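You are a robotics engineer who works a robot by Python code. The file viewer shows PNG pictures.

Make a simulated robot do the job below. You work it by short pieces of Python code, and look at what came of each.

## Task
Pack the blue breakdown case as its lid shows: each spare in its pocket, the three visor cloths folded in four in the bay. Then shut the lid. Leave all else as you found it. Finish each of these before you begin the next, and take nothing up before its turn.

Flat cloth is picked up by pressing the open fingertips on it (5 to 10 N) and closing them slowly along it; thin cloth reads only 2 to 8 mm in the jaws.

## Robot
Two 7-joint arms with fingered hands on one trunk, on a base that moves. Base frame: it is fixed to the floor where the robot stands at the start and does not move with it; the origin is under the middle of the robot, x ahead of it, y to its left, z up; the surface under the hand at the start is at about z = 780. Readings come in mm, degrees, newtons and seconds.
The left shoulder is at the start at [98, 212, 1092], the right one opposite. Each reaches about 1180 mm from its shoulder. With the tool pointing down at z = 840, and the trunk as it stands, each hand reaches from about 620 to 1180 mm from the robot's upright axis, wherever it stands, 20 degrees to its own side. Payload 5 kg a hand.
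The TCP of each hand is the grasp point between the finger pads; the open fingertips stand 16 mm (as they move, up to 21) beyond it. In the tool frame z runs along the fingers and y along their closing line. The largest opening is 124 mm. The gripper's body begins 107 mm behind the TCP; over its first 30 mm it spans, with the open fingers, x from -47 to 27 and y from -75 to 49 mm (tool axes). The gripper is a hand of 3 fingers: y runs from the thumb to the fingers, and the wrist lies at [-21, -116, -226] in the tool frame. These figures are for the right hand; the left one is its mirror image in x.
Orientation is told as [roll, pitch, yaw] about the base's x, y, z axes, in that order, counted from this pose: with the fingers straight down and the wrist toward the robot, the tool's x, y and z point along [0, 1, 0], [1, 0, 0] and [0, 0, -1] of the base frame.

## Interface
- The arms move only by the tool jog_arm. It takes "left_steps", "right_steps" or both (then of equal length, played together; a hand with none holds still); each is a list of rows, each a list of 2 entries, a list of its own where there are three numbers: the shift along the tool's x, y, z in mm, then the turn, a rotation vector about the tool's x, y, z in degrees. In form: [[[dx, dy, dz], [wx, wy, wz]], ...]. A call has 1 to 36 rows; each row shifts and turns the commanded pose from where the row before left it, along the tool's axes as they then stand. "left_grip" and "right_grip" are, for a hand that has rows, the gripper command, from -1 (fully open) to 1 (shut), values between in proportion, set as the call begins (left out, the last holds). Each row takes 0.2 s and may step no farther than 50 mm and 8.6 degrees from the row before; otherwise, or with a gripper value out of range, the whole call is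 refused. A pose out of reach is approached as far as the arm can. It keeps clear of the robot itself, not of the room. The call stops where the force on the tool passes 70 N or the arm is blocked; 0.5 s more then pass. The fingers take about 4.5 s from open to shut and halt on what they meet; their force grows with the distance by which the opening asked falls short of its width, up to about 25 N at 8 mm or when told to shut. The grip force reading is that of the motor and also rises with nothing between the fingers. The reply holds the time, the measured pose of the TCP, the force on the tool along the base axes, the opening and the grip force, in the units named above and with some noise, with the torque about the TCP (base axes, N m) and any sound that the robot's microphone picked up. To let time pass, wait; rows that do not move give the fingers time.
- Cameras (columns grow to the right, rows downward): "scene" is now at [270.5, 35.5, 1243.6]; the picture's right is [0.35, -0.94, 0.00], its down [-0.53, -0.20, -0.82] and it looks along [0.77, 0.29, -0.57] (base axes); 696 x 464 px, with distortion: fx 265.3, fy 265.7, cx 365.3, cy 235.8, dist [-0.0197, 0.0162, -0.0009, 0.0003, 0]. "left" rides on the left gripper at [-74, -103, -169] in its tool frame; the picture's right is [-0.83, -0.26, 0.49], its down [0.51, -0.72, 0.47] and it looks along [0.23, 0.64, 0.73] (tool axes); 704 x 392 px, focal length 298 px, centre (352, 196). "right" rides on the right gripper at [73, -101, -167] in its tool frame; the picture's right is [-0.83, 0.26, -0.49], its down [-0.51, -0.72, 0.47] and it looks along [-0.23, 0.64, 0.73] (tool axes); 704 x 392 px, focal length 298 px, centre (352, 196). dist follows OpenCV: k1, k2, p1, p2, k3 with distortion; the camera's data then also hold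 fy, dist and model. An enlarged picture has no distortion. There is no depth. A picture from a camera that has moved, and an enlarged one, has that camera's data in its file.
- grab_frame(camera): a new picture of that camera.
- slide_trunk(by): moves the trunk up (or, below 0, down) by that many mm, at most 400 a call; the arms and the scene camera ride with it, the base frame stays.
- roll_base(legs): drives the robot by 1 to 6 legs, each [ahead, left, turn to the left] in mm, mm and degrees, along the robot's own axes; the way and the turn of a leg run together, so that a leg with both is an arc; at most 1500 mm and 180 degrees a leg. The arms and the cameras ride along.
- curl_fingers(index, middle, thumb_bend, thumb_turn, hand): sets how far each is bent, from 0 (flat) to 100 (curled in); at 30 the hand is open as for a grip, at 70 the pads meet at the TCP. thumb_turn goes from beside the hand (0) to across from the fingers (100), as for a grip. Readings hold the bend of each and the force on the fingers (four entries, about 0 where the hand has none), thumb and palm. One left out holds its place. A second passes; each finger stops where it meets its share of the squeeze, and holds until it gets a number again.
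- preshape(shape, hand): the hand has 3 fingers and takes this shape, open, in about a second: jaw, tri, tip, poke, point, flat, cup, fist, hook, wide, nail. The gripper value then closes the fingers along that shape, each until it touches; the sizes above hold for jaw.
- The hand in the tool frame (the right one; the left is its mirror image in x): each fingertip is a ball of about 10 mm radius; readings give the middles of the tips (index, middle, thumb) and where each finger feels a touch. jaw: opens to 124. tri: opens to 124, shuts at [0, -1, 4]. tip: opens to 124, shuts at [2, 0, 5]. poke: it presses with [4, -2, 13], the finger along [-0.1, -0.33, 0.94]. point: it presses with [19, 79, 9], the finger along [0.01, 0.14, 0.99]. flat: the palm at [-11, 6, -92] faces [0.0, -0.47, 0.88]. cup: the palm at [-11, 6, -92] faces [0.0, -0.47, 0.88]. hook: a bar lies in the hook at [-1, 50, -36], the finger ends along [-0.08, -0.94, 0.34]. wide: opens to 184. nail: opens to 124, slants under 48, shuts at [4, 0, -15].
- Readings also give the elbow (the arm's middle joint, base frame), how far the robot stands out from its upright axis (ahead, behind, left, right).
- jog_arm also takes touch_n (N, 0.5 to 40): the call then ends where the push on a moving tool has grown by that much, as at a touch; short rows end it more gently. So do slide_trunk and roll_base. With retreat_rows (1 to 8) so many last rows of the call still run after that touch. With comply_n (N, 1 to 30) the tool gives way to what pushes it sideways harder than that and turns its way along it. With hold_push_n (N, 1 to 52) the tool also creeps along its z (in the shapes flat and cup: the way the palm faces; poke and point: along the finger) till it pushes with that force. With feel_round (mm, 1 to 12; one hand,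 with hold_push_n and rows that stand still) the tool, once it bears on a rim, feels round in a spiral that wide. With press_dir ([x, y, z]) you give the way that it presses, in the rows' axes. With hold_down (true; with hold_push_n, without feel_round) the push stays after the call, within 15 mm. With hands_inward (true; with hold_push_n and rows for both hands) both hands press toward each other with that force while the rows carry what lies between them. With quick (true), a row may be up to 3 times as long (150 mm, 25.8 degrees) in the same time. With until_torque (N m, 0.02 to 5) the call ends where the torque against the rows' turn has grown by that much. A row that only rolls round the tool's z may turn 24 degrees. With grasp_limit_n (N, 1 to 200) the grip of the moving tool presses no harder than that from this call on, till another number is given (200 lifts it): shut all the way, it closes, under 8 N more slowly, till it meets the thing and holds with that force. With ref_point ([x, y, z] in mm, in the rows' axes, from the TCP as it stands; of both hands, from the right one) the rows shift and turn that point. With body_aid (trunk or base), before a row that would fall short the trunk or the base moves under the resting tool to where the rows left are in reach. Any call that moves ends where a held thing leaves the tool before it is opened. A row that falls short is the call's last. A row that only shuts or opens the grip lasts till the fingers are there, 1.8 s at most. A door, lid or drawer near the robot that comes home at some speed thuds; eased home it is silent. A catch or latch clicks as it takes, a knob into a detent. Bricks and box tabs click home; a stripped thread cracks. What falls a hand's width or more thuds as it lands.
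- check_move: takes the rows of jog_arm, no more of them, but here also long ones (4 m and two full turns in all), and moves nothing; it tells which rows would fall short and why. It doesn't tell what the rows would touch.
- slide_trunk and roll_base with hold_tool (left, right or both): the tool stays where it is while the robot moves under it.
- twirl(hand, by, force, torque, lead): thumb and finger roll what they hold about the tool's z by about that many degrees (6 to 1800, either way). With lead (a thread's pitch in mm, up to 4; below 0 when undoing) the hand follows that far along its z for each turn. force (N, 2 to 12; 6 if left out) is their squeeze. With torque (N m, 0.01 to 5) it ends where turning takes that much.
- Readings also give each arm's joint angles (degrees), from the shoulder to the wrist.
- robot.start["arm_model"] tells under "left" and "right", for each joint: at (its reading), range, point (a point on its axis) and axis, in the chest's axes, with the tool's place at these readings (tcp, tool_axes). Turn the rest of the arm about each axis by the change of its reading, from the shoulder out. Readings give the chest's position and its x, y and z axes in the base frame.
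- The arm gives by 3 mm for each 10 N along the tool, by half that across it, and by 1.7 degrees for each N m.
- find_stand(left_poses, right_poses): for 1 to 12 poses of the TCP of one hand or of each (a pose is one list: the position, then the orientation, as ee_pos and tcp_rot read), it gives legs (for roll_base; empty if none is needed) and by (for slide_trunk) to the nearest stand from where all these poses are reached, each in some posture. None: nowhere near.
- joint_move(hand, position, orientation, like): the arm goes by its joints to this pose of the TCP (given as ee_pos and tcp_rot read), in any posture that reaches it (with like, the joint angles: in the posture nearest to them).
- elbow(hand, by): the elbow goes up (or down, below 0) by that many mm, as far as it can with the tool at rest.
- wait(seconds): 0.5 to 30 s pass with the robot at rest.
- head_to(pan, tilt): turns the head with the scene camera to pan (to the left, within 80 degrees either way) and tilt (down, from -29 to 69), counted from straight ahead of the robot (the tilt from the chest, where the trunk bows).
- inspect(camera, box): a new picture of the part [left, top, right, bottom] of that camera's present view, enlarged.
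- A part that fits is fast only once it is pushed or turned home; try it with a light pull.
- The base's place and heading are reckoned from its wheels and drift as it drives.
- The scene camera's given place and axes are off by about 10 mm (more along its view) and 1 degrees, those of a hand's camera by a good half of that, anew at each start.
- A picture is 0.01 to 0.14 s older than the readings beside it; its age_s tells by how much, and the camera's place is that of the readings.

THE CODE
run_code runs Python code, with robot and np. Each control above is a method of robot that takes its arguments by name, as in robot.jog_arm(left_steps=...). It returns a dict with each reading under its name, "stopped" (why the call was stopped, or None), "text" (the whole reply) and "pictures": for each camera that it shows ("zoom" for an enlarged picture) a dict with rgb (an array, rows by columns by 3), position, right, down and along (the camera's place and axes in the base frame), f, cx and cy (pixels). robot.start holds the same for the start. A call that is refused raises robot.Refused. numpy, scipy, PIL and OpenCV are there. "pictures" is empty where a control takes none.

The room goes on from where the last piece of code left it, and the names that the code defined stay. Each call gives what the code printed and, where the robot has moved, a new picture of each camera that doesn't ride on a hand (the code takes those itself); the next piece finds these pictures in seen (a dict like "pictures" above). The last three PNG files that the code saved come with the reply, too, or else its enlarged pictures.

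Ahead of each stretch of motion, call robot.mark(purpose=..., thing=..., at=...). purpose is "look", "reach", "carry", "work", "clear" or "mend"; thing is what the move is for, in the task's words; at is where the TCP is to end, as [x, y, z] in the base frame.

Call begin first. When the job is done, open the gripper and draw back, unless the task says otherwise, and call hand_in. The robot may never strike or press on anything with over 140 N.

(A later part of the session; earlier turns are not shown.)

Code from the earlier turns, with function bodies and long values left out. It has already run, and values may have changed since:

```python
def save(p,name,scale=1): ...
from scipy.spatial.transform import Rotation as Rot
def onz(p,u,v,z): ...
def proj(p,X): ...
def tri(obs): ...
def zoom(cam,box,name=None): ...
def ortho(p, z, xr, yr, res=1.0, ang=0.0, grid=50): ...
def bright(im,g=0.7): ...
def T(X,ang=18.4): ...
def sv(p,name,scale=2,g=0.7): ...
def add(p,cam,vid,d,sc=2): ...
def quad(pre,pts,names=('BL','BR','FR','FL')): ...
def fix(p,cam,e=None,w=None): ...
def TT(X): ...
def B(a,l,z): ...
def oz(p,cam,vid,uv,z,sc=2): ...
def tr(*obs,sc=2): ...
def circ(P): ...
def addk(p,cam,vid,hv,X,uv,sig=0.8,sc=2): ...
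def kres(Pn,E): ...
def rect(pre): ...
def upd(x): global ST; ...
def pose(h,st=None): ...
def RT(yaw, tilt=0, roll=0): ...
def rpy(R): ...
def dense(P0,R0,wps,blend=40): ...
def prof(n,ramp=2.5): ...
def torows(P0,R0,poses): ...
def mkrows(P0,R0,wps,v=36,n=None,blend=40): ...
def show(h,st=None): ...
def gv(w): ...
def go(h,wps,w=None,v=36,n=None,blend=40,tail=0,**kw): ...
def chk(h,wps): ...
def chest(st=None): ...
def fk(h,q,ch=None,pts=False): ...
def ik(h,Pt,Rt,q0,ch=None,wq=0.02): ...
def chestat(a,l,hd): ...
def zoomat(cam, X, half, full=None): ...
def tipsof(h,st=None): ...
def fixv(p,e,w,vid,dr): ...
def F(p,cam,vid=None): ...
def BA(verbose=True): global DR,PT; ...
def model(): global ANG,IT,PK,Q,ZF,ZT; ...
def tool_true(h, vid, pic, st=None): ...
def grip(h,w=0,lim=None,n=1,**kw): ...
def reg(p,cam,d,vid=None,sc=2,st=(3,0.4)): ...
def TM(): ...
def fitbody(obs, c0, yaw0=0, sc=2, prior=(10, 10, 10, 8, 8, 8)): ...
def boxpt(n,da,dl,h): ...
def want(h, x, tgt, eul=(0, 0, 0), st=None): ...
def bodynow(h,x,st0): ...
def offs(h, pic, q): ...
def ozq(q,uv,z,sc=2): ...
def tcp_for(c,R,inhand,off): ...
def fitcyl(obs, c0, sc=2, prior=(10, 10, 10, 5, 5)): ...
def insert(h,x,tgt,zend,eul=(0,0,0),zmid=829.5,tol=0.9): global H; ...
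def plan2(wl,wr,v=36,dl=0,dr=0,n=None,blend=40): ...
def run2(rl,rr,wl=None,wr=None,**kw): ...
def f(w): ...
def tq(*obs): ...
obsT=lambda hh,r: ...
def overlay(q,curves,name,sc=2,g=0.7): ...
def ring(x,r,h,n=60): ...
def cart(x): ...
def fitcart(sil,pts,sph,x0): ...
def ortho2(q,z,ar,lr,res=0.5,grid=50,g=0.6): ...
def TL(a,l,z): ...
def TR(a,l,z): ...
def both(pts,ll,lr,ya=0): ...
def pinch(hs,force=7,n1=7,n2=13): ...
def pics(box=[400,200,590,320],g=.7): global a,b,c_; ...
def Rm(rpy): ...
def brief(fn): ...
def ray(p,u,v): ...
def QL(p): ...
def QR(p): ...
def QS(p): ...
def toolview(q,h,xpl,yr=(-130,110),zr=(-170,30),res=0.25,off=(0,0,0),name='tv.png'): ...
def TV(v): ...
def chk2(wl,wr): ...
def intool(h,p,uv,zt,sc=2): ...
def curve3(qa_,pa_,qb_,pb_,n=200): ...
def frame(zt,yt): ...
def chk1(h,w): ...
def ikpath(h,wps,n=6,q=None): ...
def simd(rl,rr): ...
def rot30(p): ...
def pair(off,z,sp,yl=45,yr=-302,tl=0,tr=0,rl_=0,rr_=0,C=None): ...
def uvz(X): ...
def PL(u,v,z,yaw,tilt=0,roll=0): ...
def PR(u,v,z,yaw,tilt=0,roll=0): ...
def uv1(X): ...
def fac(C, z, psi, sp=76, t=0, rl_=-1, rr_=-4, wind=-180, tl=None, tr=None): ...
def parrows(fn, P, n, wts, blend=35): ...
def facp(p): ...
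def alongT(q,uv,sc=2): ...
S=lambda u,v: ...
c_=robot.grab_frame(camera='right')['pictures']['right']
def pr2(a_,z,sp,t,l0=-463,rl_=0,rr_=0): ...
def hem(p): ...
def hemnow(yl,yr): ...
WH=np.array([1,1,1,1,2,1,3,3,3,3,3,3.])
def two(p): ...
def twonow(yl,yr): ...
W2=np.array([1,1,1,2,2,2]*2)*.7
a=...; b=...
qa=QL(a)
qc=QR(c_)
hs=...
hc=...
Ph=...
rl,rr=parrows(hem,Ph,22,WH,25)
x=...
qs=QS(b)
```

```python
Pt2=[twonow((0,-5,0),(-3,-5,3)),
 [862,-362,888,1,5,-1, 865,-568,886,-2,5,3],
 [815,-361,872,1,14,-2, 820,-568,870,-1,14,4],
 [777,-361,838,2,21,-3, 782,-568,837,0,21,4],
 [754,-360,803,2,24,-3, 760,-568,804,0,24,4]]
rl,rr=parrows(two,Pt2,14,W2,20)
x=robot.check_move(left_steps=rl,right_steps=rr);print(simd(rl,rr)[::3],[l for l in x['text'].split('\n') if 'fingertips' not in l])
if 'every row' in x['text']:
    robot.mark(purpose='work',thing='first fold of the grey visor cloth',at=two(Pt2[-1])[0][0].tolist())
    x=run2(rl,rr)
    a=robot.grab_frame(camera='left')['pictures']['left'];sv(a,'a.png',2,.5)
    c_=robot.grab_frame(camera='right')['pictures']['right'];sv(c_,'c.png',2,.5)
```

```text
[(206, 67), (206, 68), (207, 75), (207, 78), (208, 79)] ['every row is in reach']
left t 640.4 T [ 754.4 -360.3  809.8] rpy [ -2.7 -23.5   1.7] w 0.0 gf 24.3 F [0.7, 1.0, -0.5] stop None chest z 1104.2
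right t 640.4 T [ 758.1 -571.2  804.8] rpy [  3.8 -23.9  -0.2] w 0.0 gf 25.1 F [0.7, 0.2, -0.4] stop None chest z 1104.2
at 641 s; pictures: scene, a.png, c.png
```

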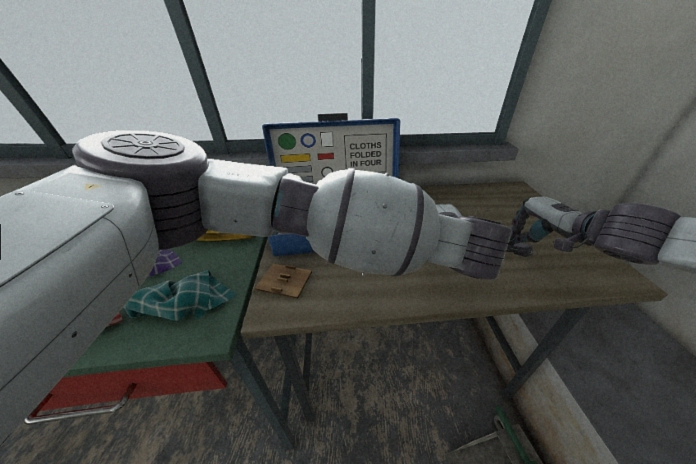

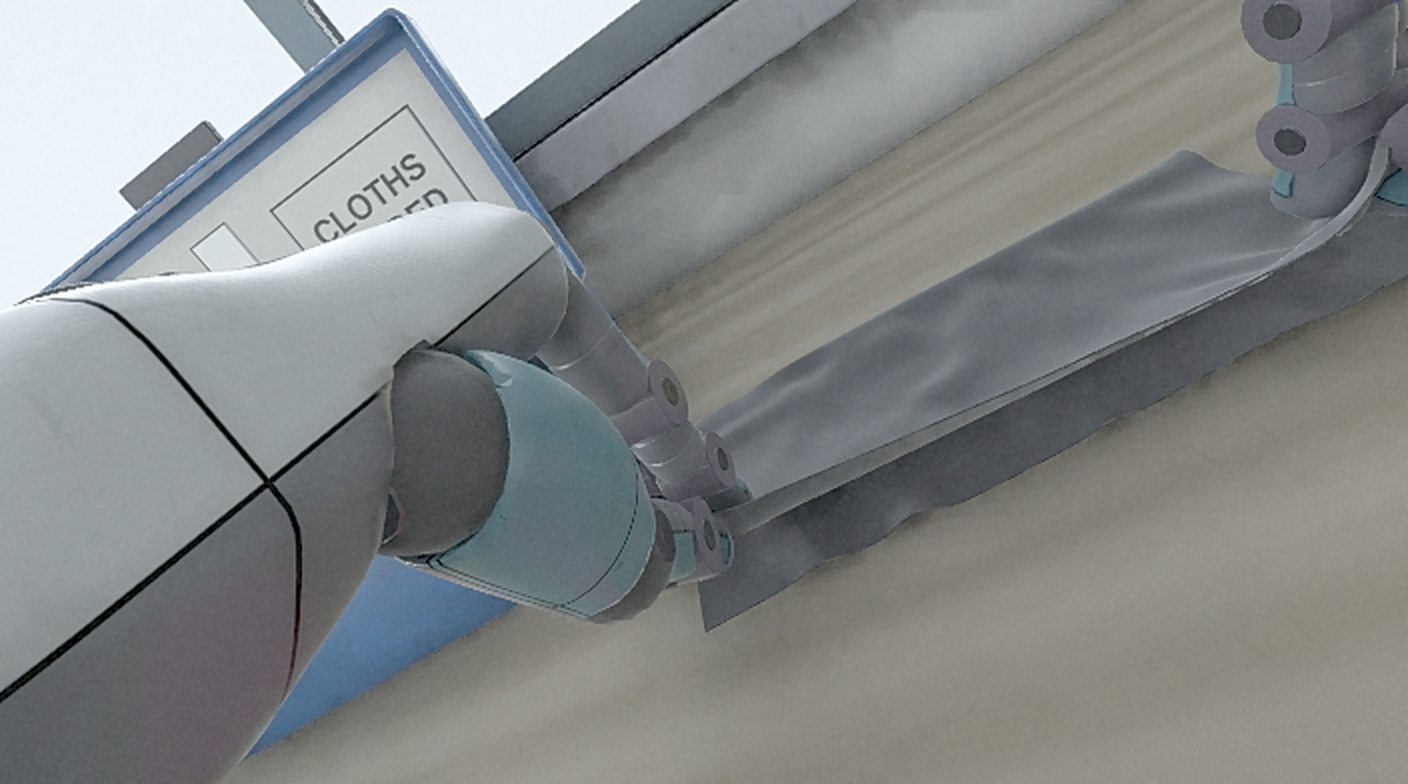

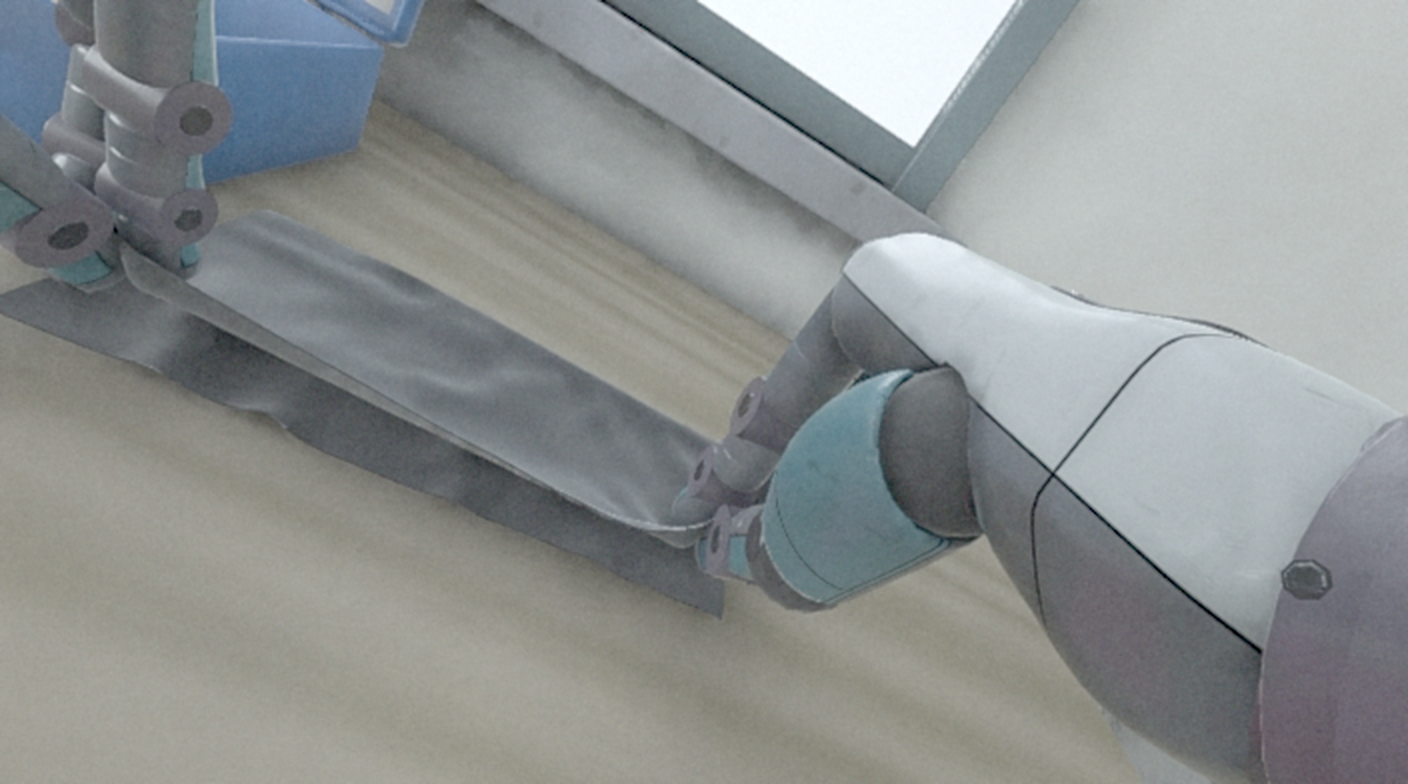

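```python
qa=QL(a);qc=QR(c_)
print('crease L',ozq(qc,(268,211),786),'mid',ozq(qc,(500,325),786),ozq(qa,(900,303),786),'R',ozq(qa,(1185,150),786))
print('BL',ozq(qa,(706,632),781),'BR',ozq(qc,(722,618),781))
for r in curve3(qa,[(780,490),(880,448),(980,404),(1100,352),(1220,298)],qc,[(130,252),(200,290),(300,348),(400,410),(500,462),(620,520),(700,526)]): print(r)
```

```text
crease L [ 841.6 -345.3  786. ] mid [ 848.2 -452.9  786. ] [ 852.3 -464.9  786. ] R [ 848.4 -589.2  786. ]
BL [ 728.3 -350.2  781. ] BR [ 740.3 -584.5  781. ]
([742.0, -395.0, 808.0], 0.0, [206.0, 293.0])
([731.0, -427.0, 814.0], 0.0, [296.0, 346.0])
([701.0, -450.0, 837.0], 0.0, [326.0, 364.0])
([681.0, -466.0, 852.0], 0.0, [362.0, 387.0])
([667.0, -475.0, 863.0], 0.0, [380.0, 398.0])
at 641 s; pictures: none, as the robot has not moved
```

```python
robot.mark(purpose='clear',thing='grey visor cloth, first fold',at=TL(736,-360,818).tolist())
Pt2=[twonow((2,24,-3),(0,24,4)),[753,-359,808,2,24,-3, 759,-569,809,0,24,4]]
rl,rr=parrows(two,Pt2,6,W2,20)
x=run2(rl,rr,34,34)
Cg=np.array([792.,-465.]);H=fac(Cg,862,-88,78)
P0,R0=pose('right')
r1=mkrows(P0,R0,[(TR(741,-571,817),R0),(TR(742,-580,868),R0)],n=7,blend=15)
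Pa=TR(742,-580,868);Pb=TR(752,-575,885);ps=[]
for k_ in prof(16): ps.append((Pa+(Pb-Pa)*k_,R0@Rot.from_rotvec([0,0,np.radians(258*k_)]).as_matrix()))
r2=torows(Pa,R0,ps)
r3=mkrows(ps[-1][0],ps[-1][1],[(TR(752,-530,880),RT(-265,0,-10)),H[1]],n=9,blend=25)
rr=r1+r2+r3
Pl,Rl=pose('left')
l1=mkrows(Pl,Rl,[(TL(735,-359,816),Rl),(TL(742,-358,872),RT(-8,16,0)),(TL(805,-372,888),RT(-72,0,0))],n=23,blend=20)
l2=mkrows(TL(805,-372,888),RT(-72,0,0),[(TL(828,-410,880),RT(-84,0,-1)),H[0]],n=9,blend=25)
rl=l1+l2
print(len(rl),len(rr),rpy(ps[-1][1]),max(np.linalg.norm(r[1]) for r in r2),max(np.linalg.norm(r[1]) for r in r3+rl),r2[8])
x=robot.check_move(left_steps=rl,right_steps=rr);print(simd(rl,rr),[l for l in x['text'].split('\n') if 'fingertips' not in l])
a=robot.grab_frame(camera='left')['pictures']['left'];sv(a,'a.png',2,.5)
```

```text
left t 643.1 T [ 755.  -357.9  813.7] rpy [ -3.3 -24.3   2. ] w 33.5 gf 0.1 F [0.4, 1.4, -0.4] stop None chest z 1104.2
right t 643.1 T [ 758.1 -570.9  807.9] rpy [  3.9 -23.8  -0.2] w 34.3 gf 0.1 F [0.9, 0.0, -0.2] stop None chest z 1104.2
32 32 [-24.1   1.3 115.2] 18.971 4.428291544151085 [[0.646, -1.072, -0.82], [0.0, 0.0, 18.971]]
[(210, 82), (211, 83), (214, 90), (217, 100), (220, 110), (221, 120), (221, 128), (220, 130), (219, 118), (218, 107), (217, 119), (216, 150), (215, 189), (215, 231), (214, 272), (213, 310), (212, 344), (212, 372), (211, 394), (211, 408), (210, 415), (210, 415), (210, 414), (206, 410), (193, 397), (173, 377), (154, 355), (130, 327), (105, 293), (84, 256), (79, 235), (78, 228)] ['every row is in reach']
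at 643 s; pictures: scene, a.png
```

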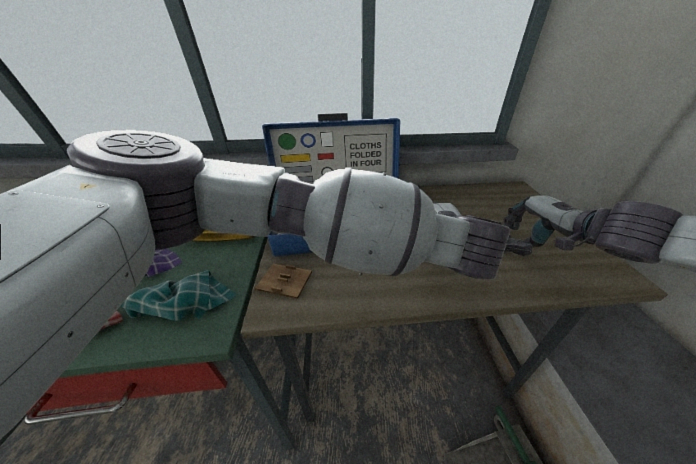

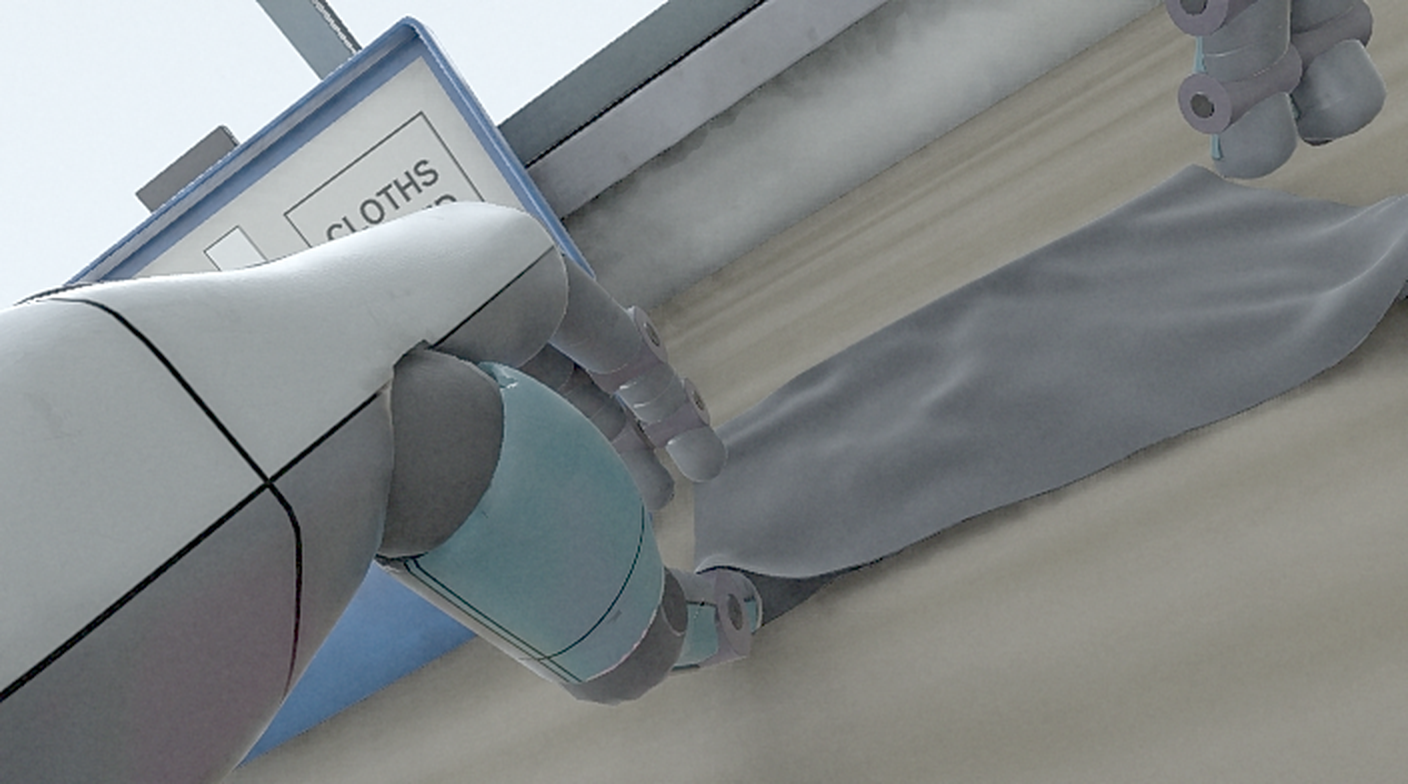

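```python
print(len(rl),len(rr))
print(np.round(np.array([r[0]+r[1] if isinstance(r[0],list) else np.r_[r[0],r[1]] for r in rr]),1))
robot.mark(purpose='reach',thing='grey visor cloth, middle line for the second fold',at=H[0][0].tolist())
try:
    run2(rl,rr,50,50)
    pics([390,170,570,290],.5)
except robot.Refused as e:
    print('refused',e)
```

```text
32 32
[[ -0.2  -2.   -2.4   0.   -0.    0. ]
 [ -0.7  -6.1  -7.1   0.    0.    0. ]
 [ -1.5  -1.6 -13.    0.    0.    0. ]
 [ -1.8   6.5 -14.1   0.    0.    0. ]
 [ -1.8   6.5 -14.1   0.    0.    0. ]
 [ -1.1   3.9  -8.5   0.    0.    0. ]
 [ -0.4   1.3  -2.8   0.    0.    0. ]
 [  0.1   0.2  -0.2   0.    0.    3.8]
 [  0.3   0.7  -0.5  -0.   -0.   11.4]
 [  0.7   1.   -0.8   0.   -0.   19. ]
 [  1.    0.7  -0.8  -0.    0.   19. ]
 [  1.2   0.4  -0.8  -0.    0.   19. ]
 [  1.2  -0.   -0.8   0.   -0.   19. ]
 [  1.2  -0.4  -0.8  -0.    0.   19. ]
 [  1.   -0.8  -0.8   0.   -0.   19. ]
 [  0.6  -1.1  -0.8   0.    0.   19. ]
 [  0.3  -1.2  -0.8  -0.   -0.   19. ]
 [ -0.2  -1.2  -0.8   0.    0.   19. ]
 [ -0.5  -1.1  -0.8  -0.   -0.   19. ]
 [ -0.9  -0.9  -0.8   0.    0.   19. ]
 [ -1.1  -0.6  -0.8   0.   -0.   19. ]
 [ -0.7  -0.1  -0.5  -0.    0.   11.4]
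 [ -0.2   0.   -0.2  -0.    0.    3.8]
 [ -0.4   2.4   0.4   0.    0.8   0.4]
 [ -1.2   7.3   1.2   0.1   2.3   1.2]
 [ -1.7  12.3   2.    0.2   3.9   2.1]
 [ -1.4  12.5   1.9   0.2   3.9   2.1]
 [ -1.2  15.5   3.4   0.2   3.6   1.9]
 [ -1.   19.5   5.4   0.1   2.    1. ]
 [ -0.9  21.2   6.2   0.1   2.    1. ]
 [ -0.5  12.8   3.7   0.1   1.2   0.6]
 [ -0.1   4.3   1.2   0.    0.4   0.2]]
left t 650.0 T [ 832.6 -462.7  867.1] rpy [ -1.    0.1 -87.6] w 48.7 gf 0.1 F [0.6, 0.8, -0.7] stop None chest z 1103.8
right t 650.0 T [ 751.7 -469.5  860.9] rpy [-4.2  0.  92.4] w 48.3 gf 0.0 F [0.7, 0.2, -0.6] stop None chest z 1103.8
at 650 s; pictures: scene, a.png, c.png, b.png
```

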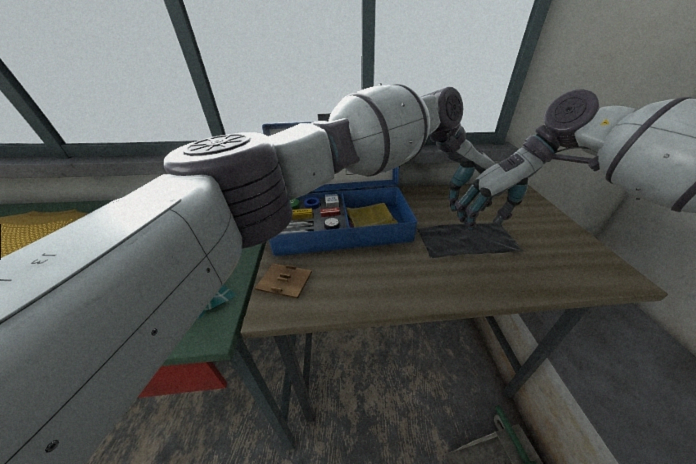

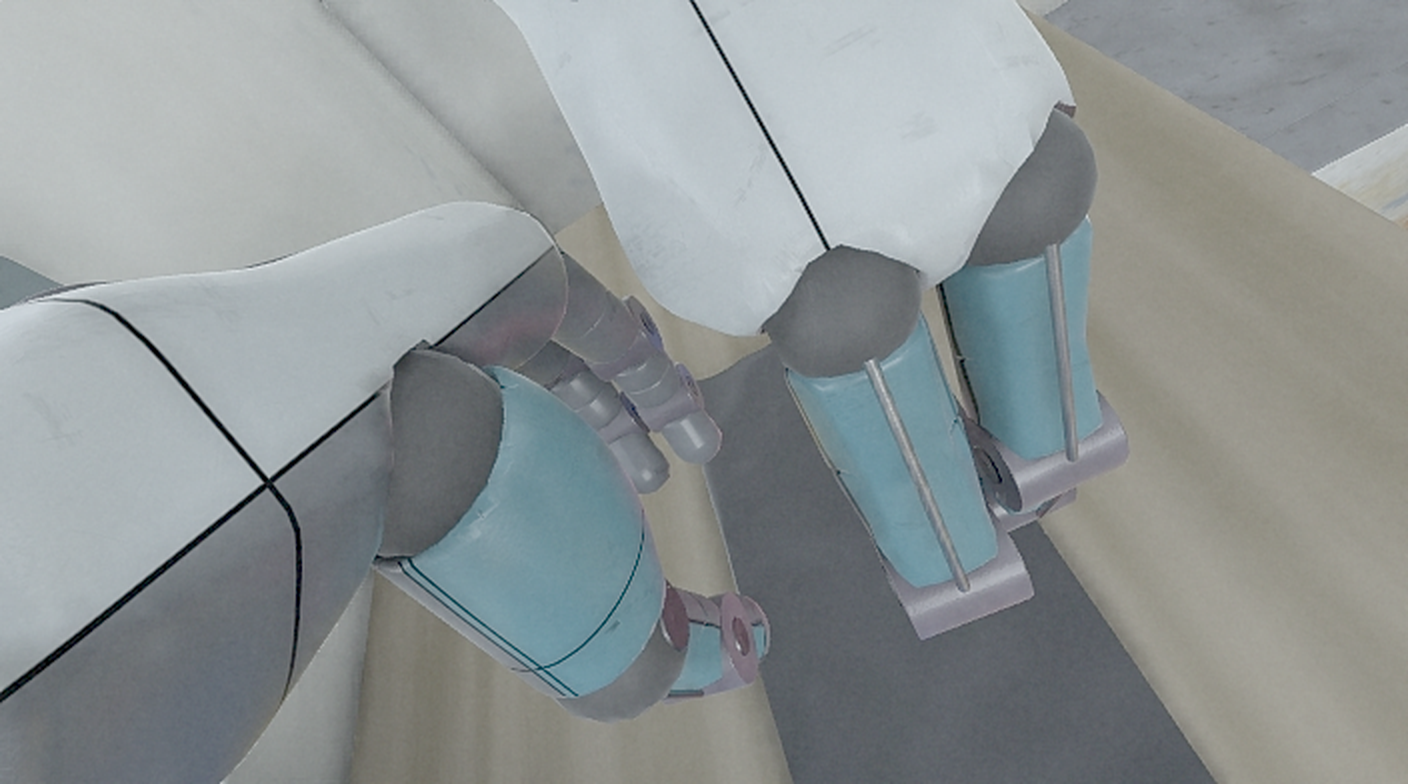

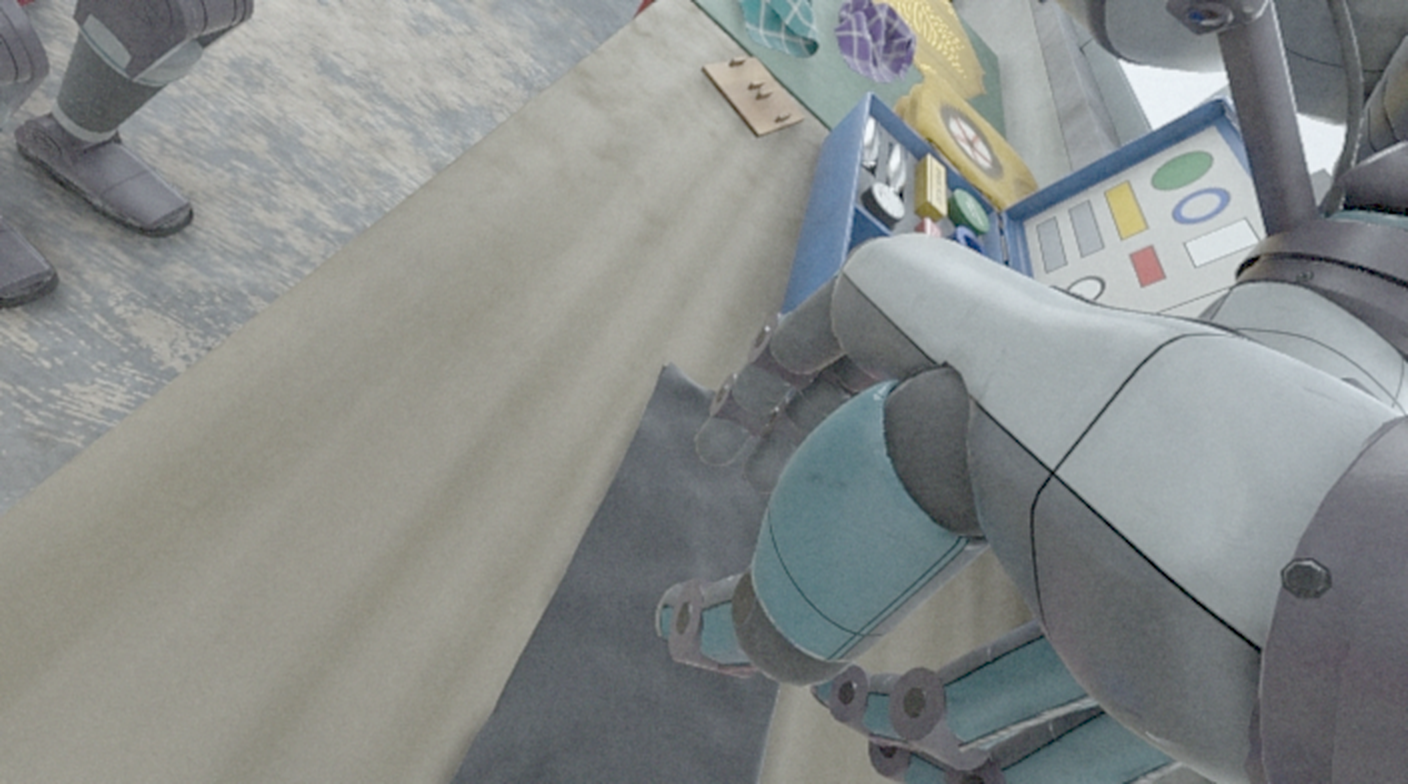

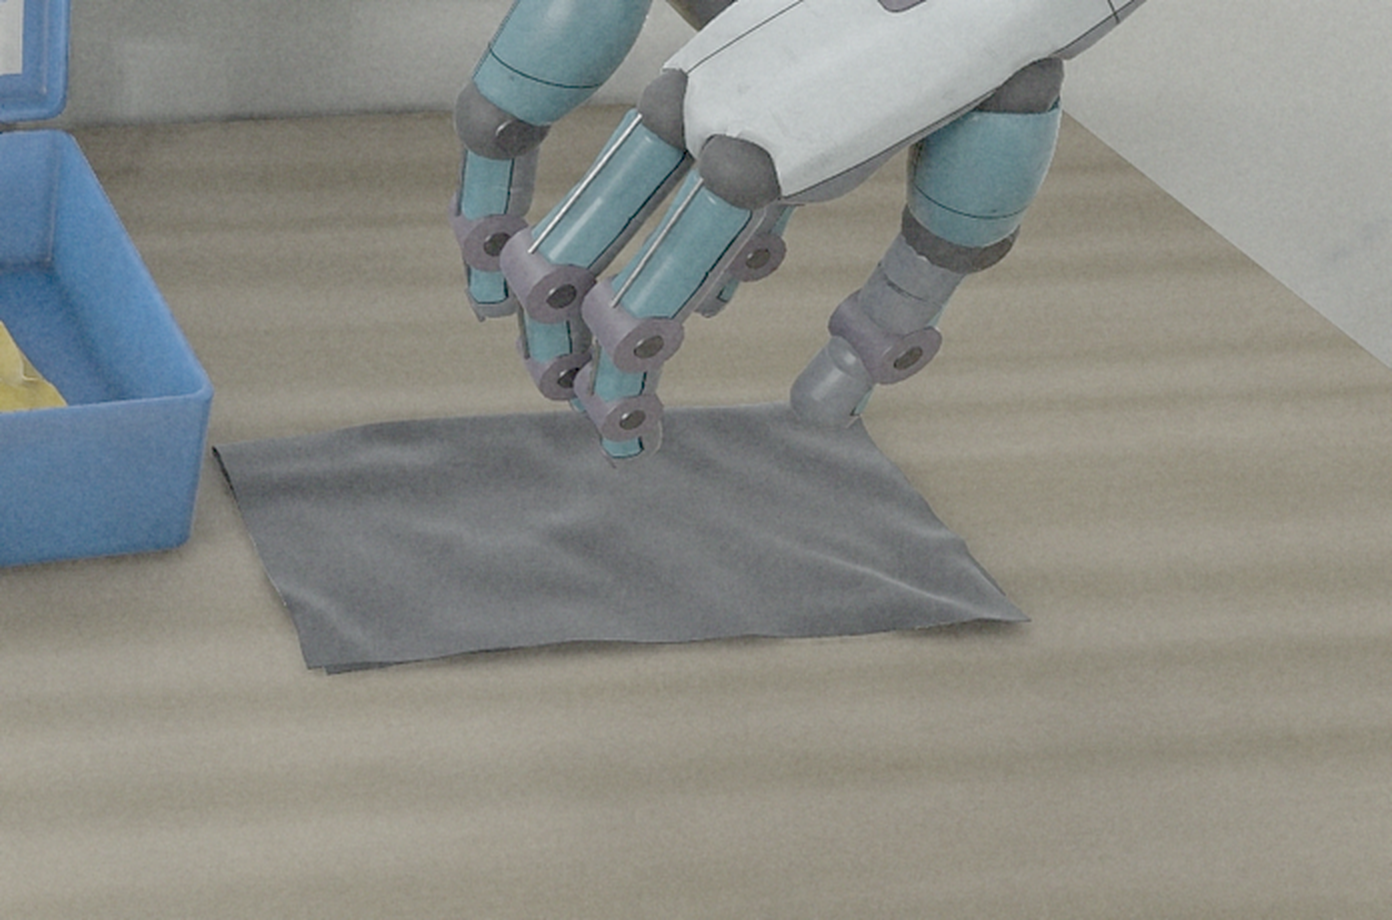

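```python
q=QS(b)
for n,uv,z in [('creaseL',(215,447),786),('creaseM',(560,412),785),('creaseR',(850,402),785),('topFL',(307,667),785),('botFL',(328,674),780),('frontM',(670,640),784),('topFR',(1029,620),790),('leftM',(268,570),783),('rightM',(940,520),783)]:
    print(n,np.round(ozq(q,uv,z),1))
q=QR(c_)
print('R cam',[np.round(ozq(q,uv,784),1) for uv in [(665,366),(620,475),(560,590),(480,725),(778,690),(762,780)]])
q=QL(a)
print('L cam',[np.round(ozq(q,uv,784),1) for uv in [(700,385),(735,590),(790,780),(1045,530),(1215,780),(770,345)]])
```

```text
creaseL [ 842.6 -337.6  786. ]
creaseM [ 852.6 -472.8  785. ]
creaseR [ 847.9 -584.7  785. ]
topFL [ 724.9 -337.3  785. ]
botFL [ 726.2 -345.5  780. ]
frontM [ 726.8 -459.8  784. ]
topFR [ 718.2 -576.3  790. ]
leftM [ 775.7 -339.1  783. ]
rightM [ 778.9 -582.4  783. ]
R cam [array([ 725.6, -348. ,  784. ]), array([ 730.1, -425.6,  784. ]), array([ 728.7, -489. ,  784. ]), array([ 724.3, -545. ,  784. ]), array([ 848.8, -478.7,  784. ]), array([ 850.1, -517.3,  784. ])]
L cam [array([ 841.4, -581.4,  784. ]), array([ 854.9, -464.8,  784. ]), array([ 854.4, -390.3,  784. ]), array([ 730.2, -436.6,  784. ]), array([ 729.6, -356.1,  784. ]), array([ 795.8, -581.6,  784. ])]
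at 650 s; pictures: none, as the robot has not moved
```

```python
Cg=np.array([791.5,-461.]);psi=-89.5;SP=79
G=fac(Cg,800,psi,SP)
rl,rr=plan2([G[0]],[G[1]],v=18)
print(len(rl));chk2(rl,rr)
robot.mark(purpose='reach',thing='grey visor cloth, middle line for the second fold',at=B(*G[0][0]).tolist() if False else G[0][0].tolist())
print(G[0][0],pose('left')[0])
run2(rl,rr,48,48)
pics([390,170,570,290],.5)
```

```text
6
Traceback (most recent call last):
  File "code231", line 4, in <module>
    print(len(rl));chk2(rl,rr)
                   ~~~~^^^^^^^
  File "code94", line 5, in chk2
    x_=robot.check_move(left_steps=torows(Pl,Rl,wl),right_steps=torows(Pr,Rr,wr))
                                   ~~~~~~^^^^^^^^^^
  File "code13", line 46, in torows
    out.append([(R.T@(p2-p)).round(3).tolist(),np.degrees(Rot.from_matrix(R.T@R2).as_rotvec()).round(3).tolist()]);p,R=p2,R2
                                                          ~~~~~~~~~~~~~~~^^^^^^^^
ValueError: Expected `matrix` to have shape (3, 3) or (N, 3, 3), got (3,)
at 650 s; pictures: none, as the robot has not moved
```

```python
x_=robot.check_move(left_steps=rl,right_steps=rr);print(x_['text'][:300])
print(G[0][0],pose('left')[0],G[1][0],pose('right')[0])
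robot.mark(purpose='reach',thing='grey visor cloth, middle line for the second fold',at=G[0][0].tolist())
run2(rl,rr,48,48)
pics([390,170,570,290],.5)
```

```text
every row is in reach
left fingertips at the last pose, as now bent (base frame): [[915.0, -298.0, 801.0], [938.0, -294.0, 801.0], [906.0, -228.0, 802.0]]
right fingertips at the last pose, as now bent (base frame): [[820.0, -253.0, 794.0], [843.0, -248.0, 796.0], [843.0, -319.0, 796.0]]
[ 914.1 -263.1  805.7] [ 914.8 -265.6  867.1] [ 835.4 -284.7  799.3] [ 837.4 -290.2  860.9]
left t 651.6 T [ 832.8 -460.3  806.1] rpy [ -1.2   0.  -89.6] w 47.9 gf 0.0 F [0.3, 0.9, 0.0] stop None chest z 1104.4
right t 651.6 T [ 750.8 -463.8  799.9] rpy [-3.7  0.  90.3] w 48.0 gf 0.0 F [0.7, 0.4, -0.4] stop None chest z 1104.4
at 652 s; pictures: scene, a.png, c.png, b.png
```

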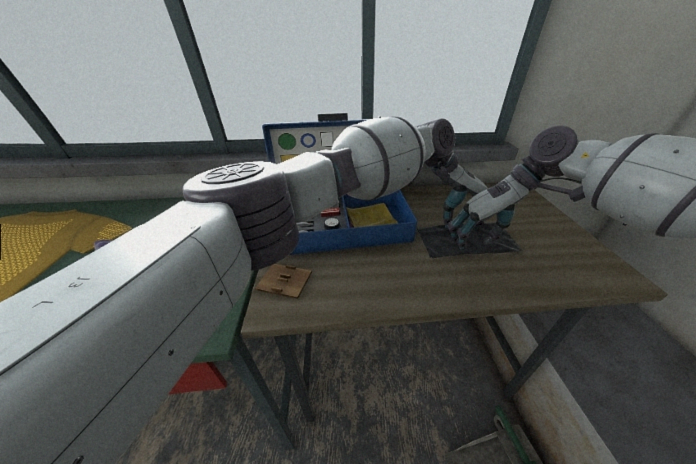

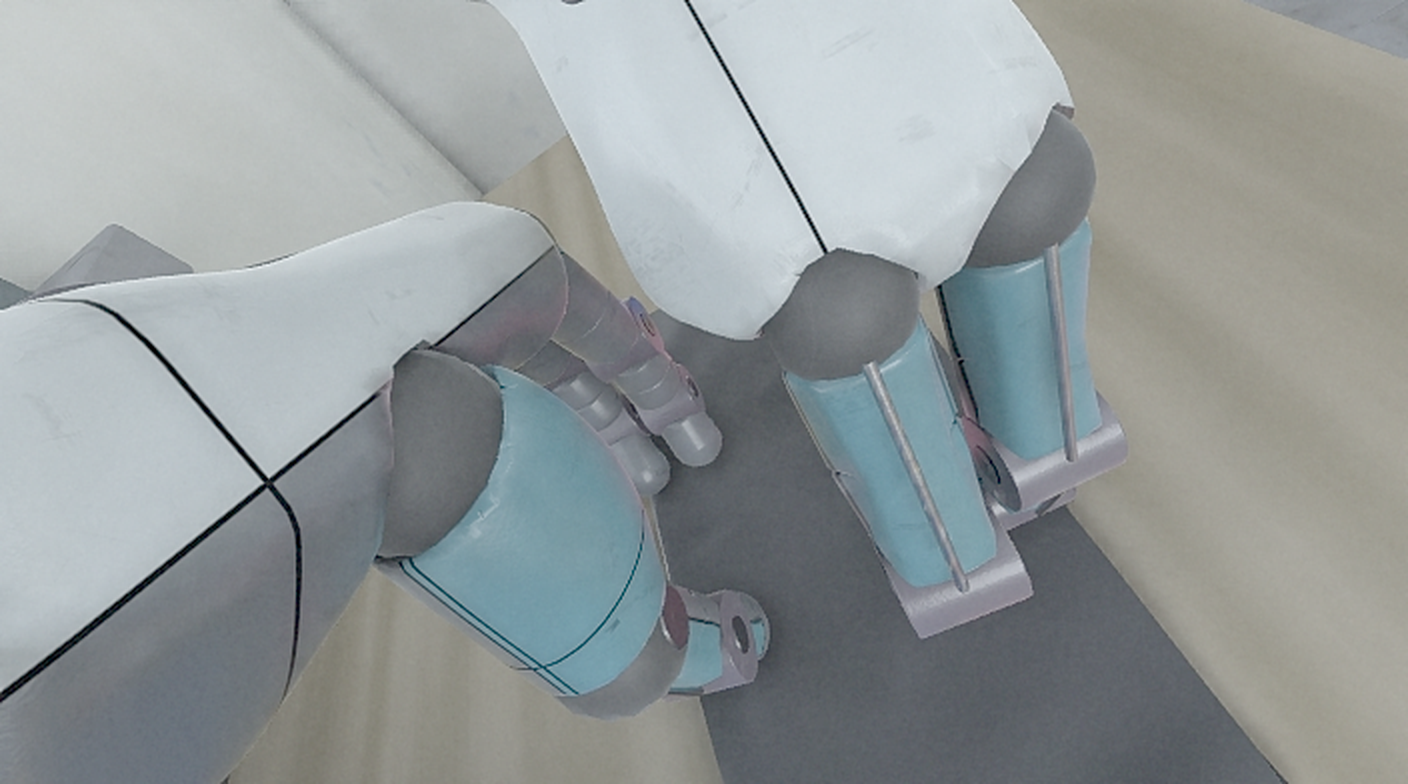

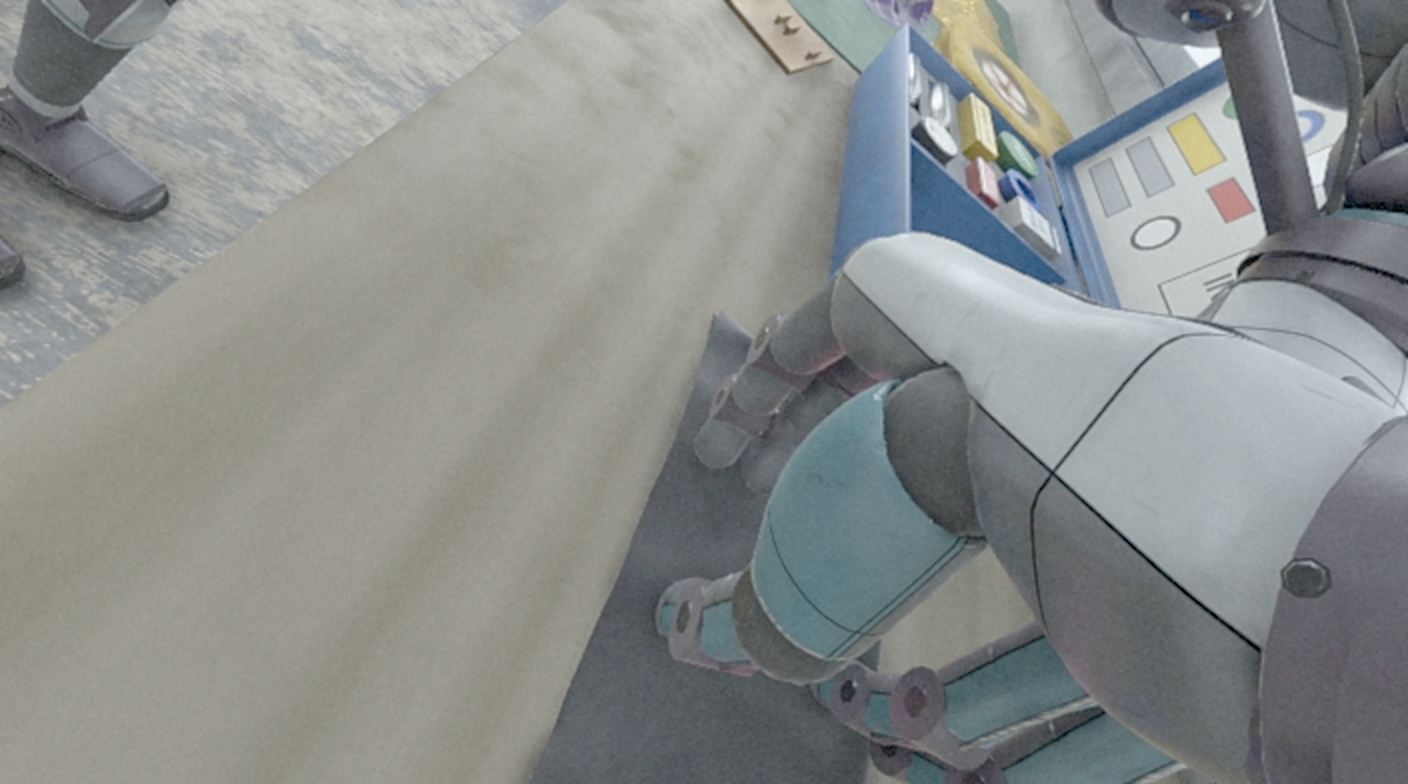

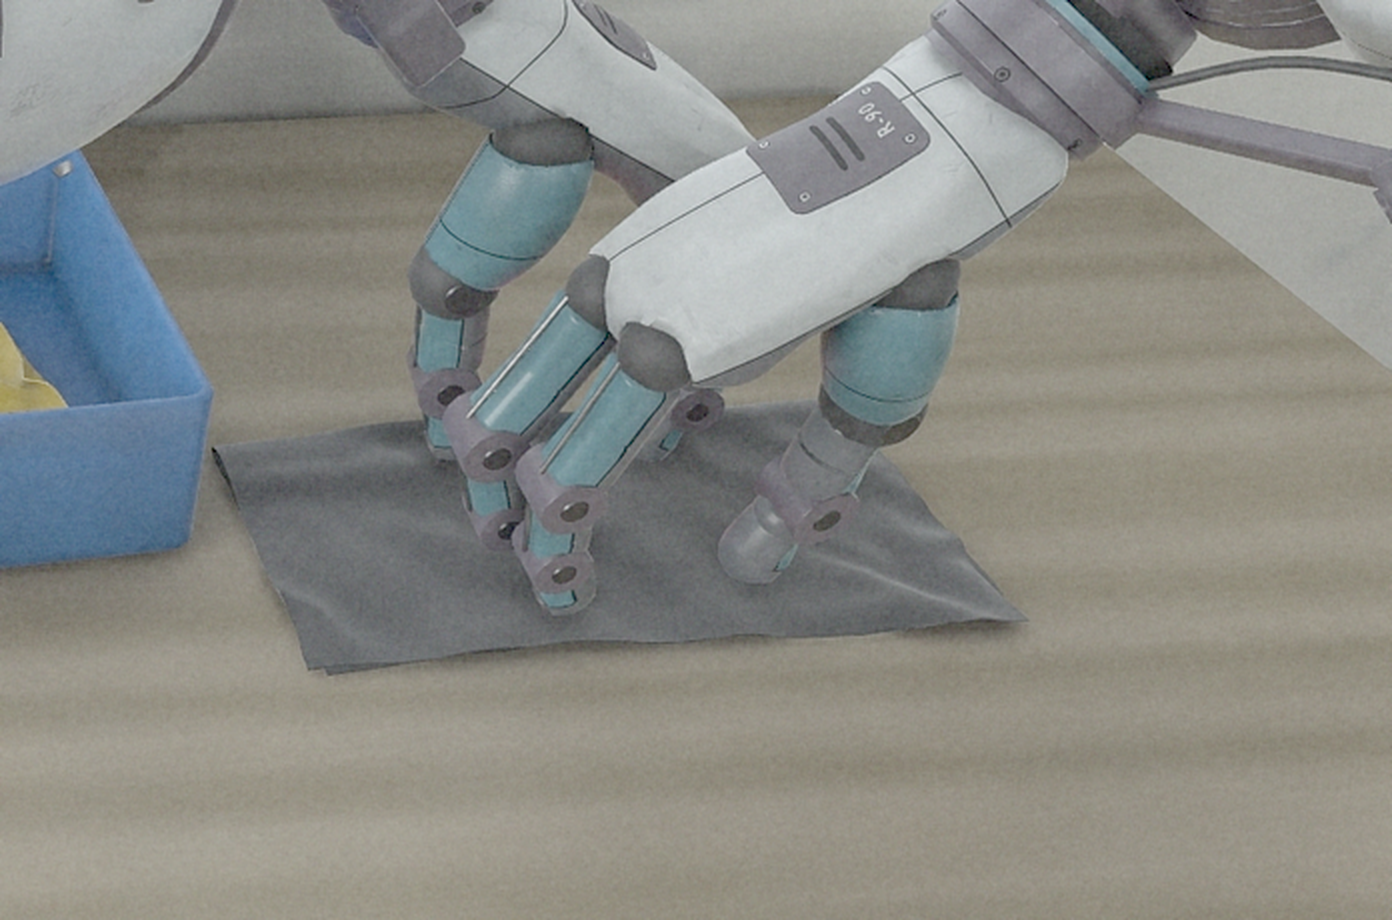

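```python
robot.mark(purpose='work',thing='grey visor cloth, pinch on the middle line',at=fac(Cg,795,psi,SP)[0][0].tolist())
pinch(['left','right'],7)
pics([390,170,570,290],.5)
```

```text
left t 653.5 T [ 832.5 -460.1  800.4] rpy [ -1.    0.1 -89.6] w 47.9 gf 0.1 F [1.0, 1.1, 6.7] stop None chest z 1104.4
right t 653.5 T [ 751.  -462.7  793.7] rpy [-3.8 -0.4 90.2] w 47.7 gf 0.1 F [1.0, -0.1, 7.3] stop None chest z 1104.4
left t 658.6 T [ 831.7 -460.5  800.6] rpy [ -1.1   0.1 -89.6] w 0.0 gf 25.2 F [-0.1, 0.8, 5.5] stop None chest z 1104.4
   [[-10.1, 4.4, 5.4], [15.1, 2.7, 3.3], [0.0, -11.7, 3.9]] [0.0, 0.0, 0.0, 0.1, 3.1, 0.1]
right t 658.6 T [ 751.1 -462.2  793.7] rpy [-3.9 -0.1 90.4] w 0.0 gf 24.7 F [1.9, 1.6, 7.5] stop None chest z 1104.4
   [[6.9, 5.2, 5.4], [-16.7, 3.5, 4.9], [-1.6, -10.4, 3.3]] [4.5, 0.0, 0.0, 0.0, 0.6, 0.1]
at 659 s; pictures: scene, a.png, c.png, b.png
```

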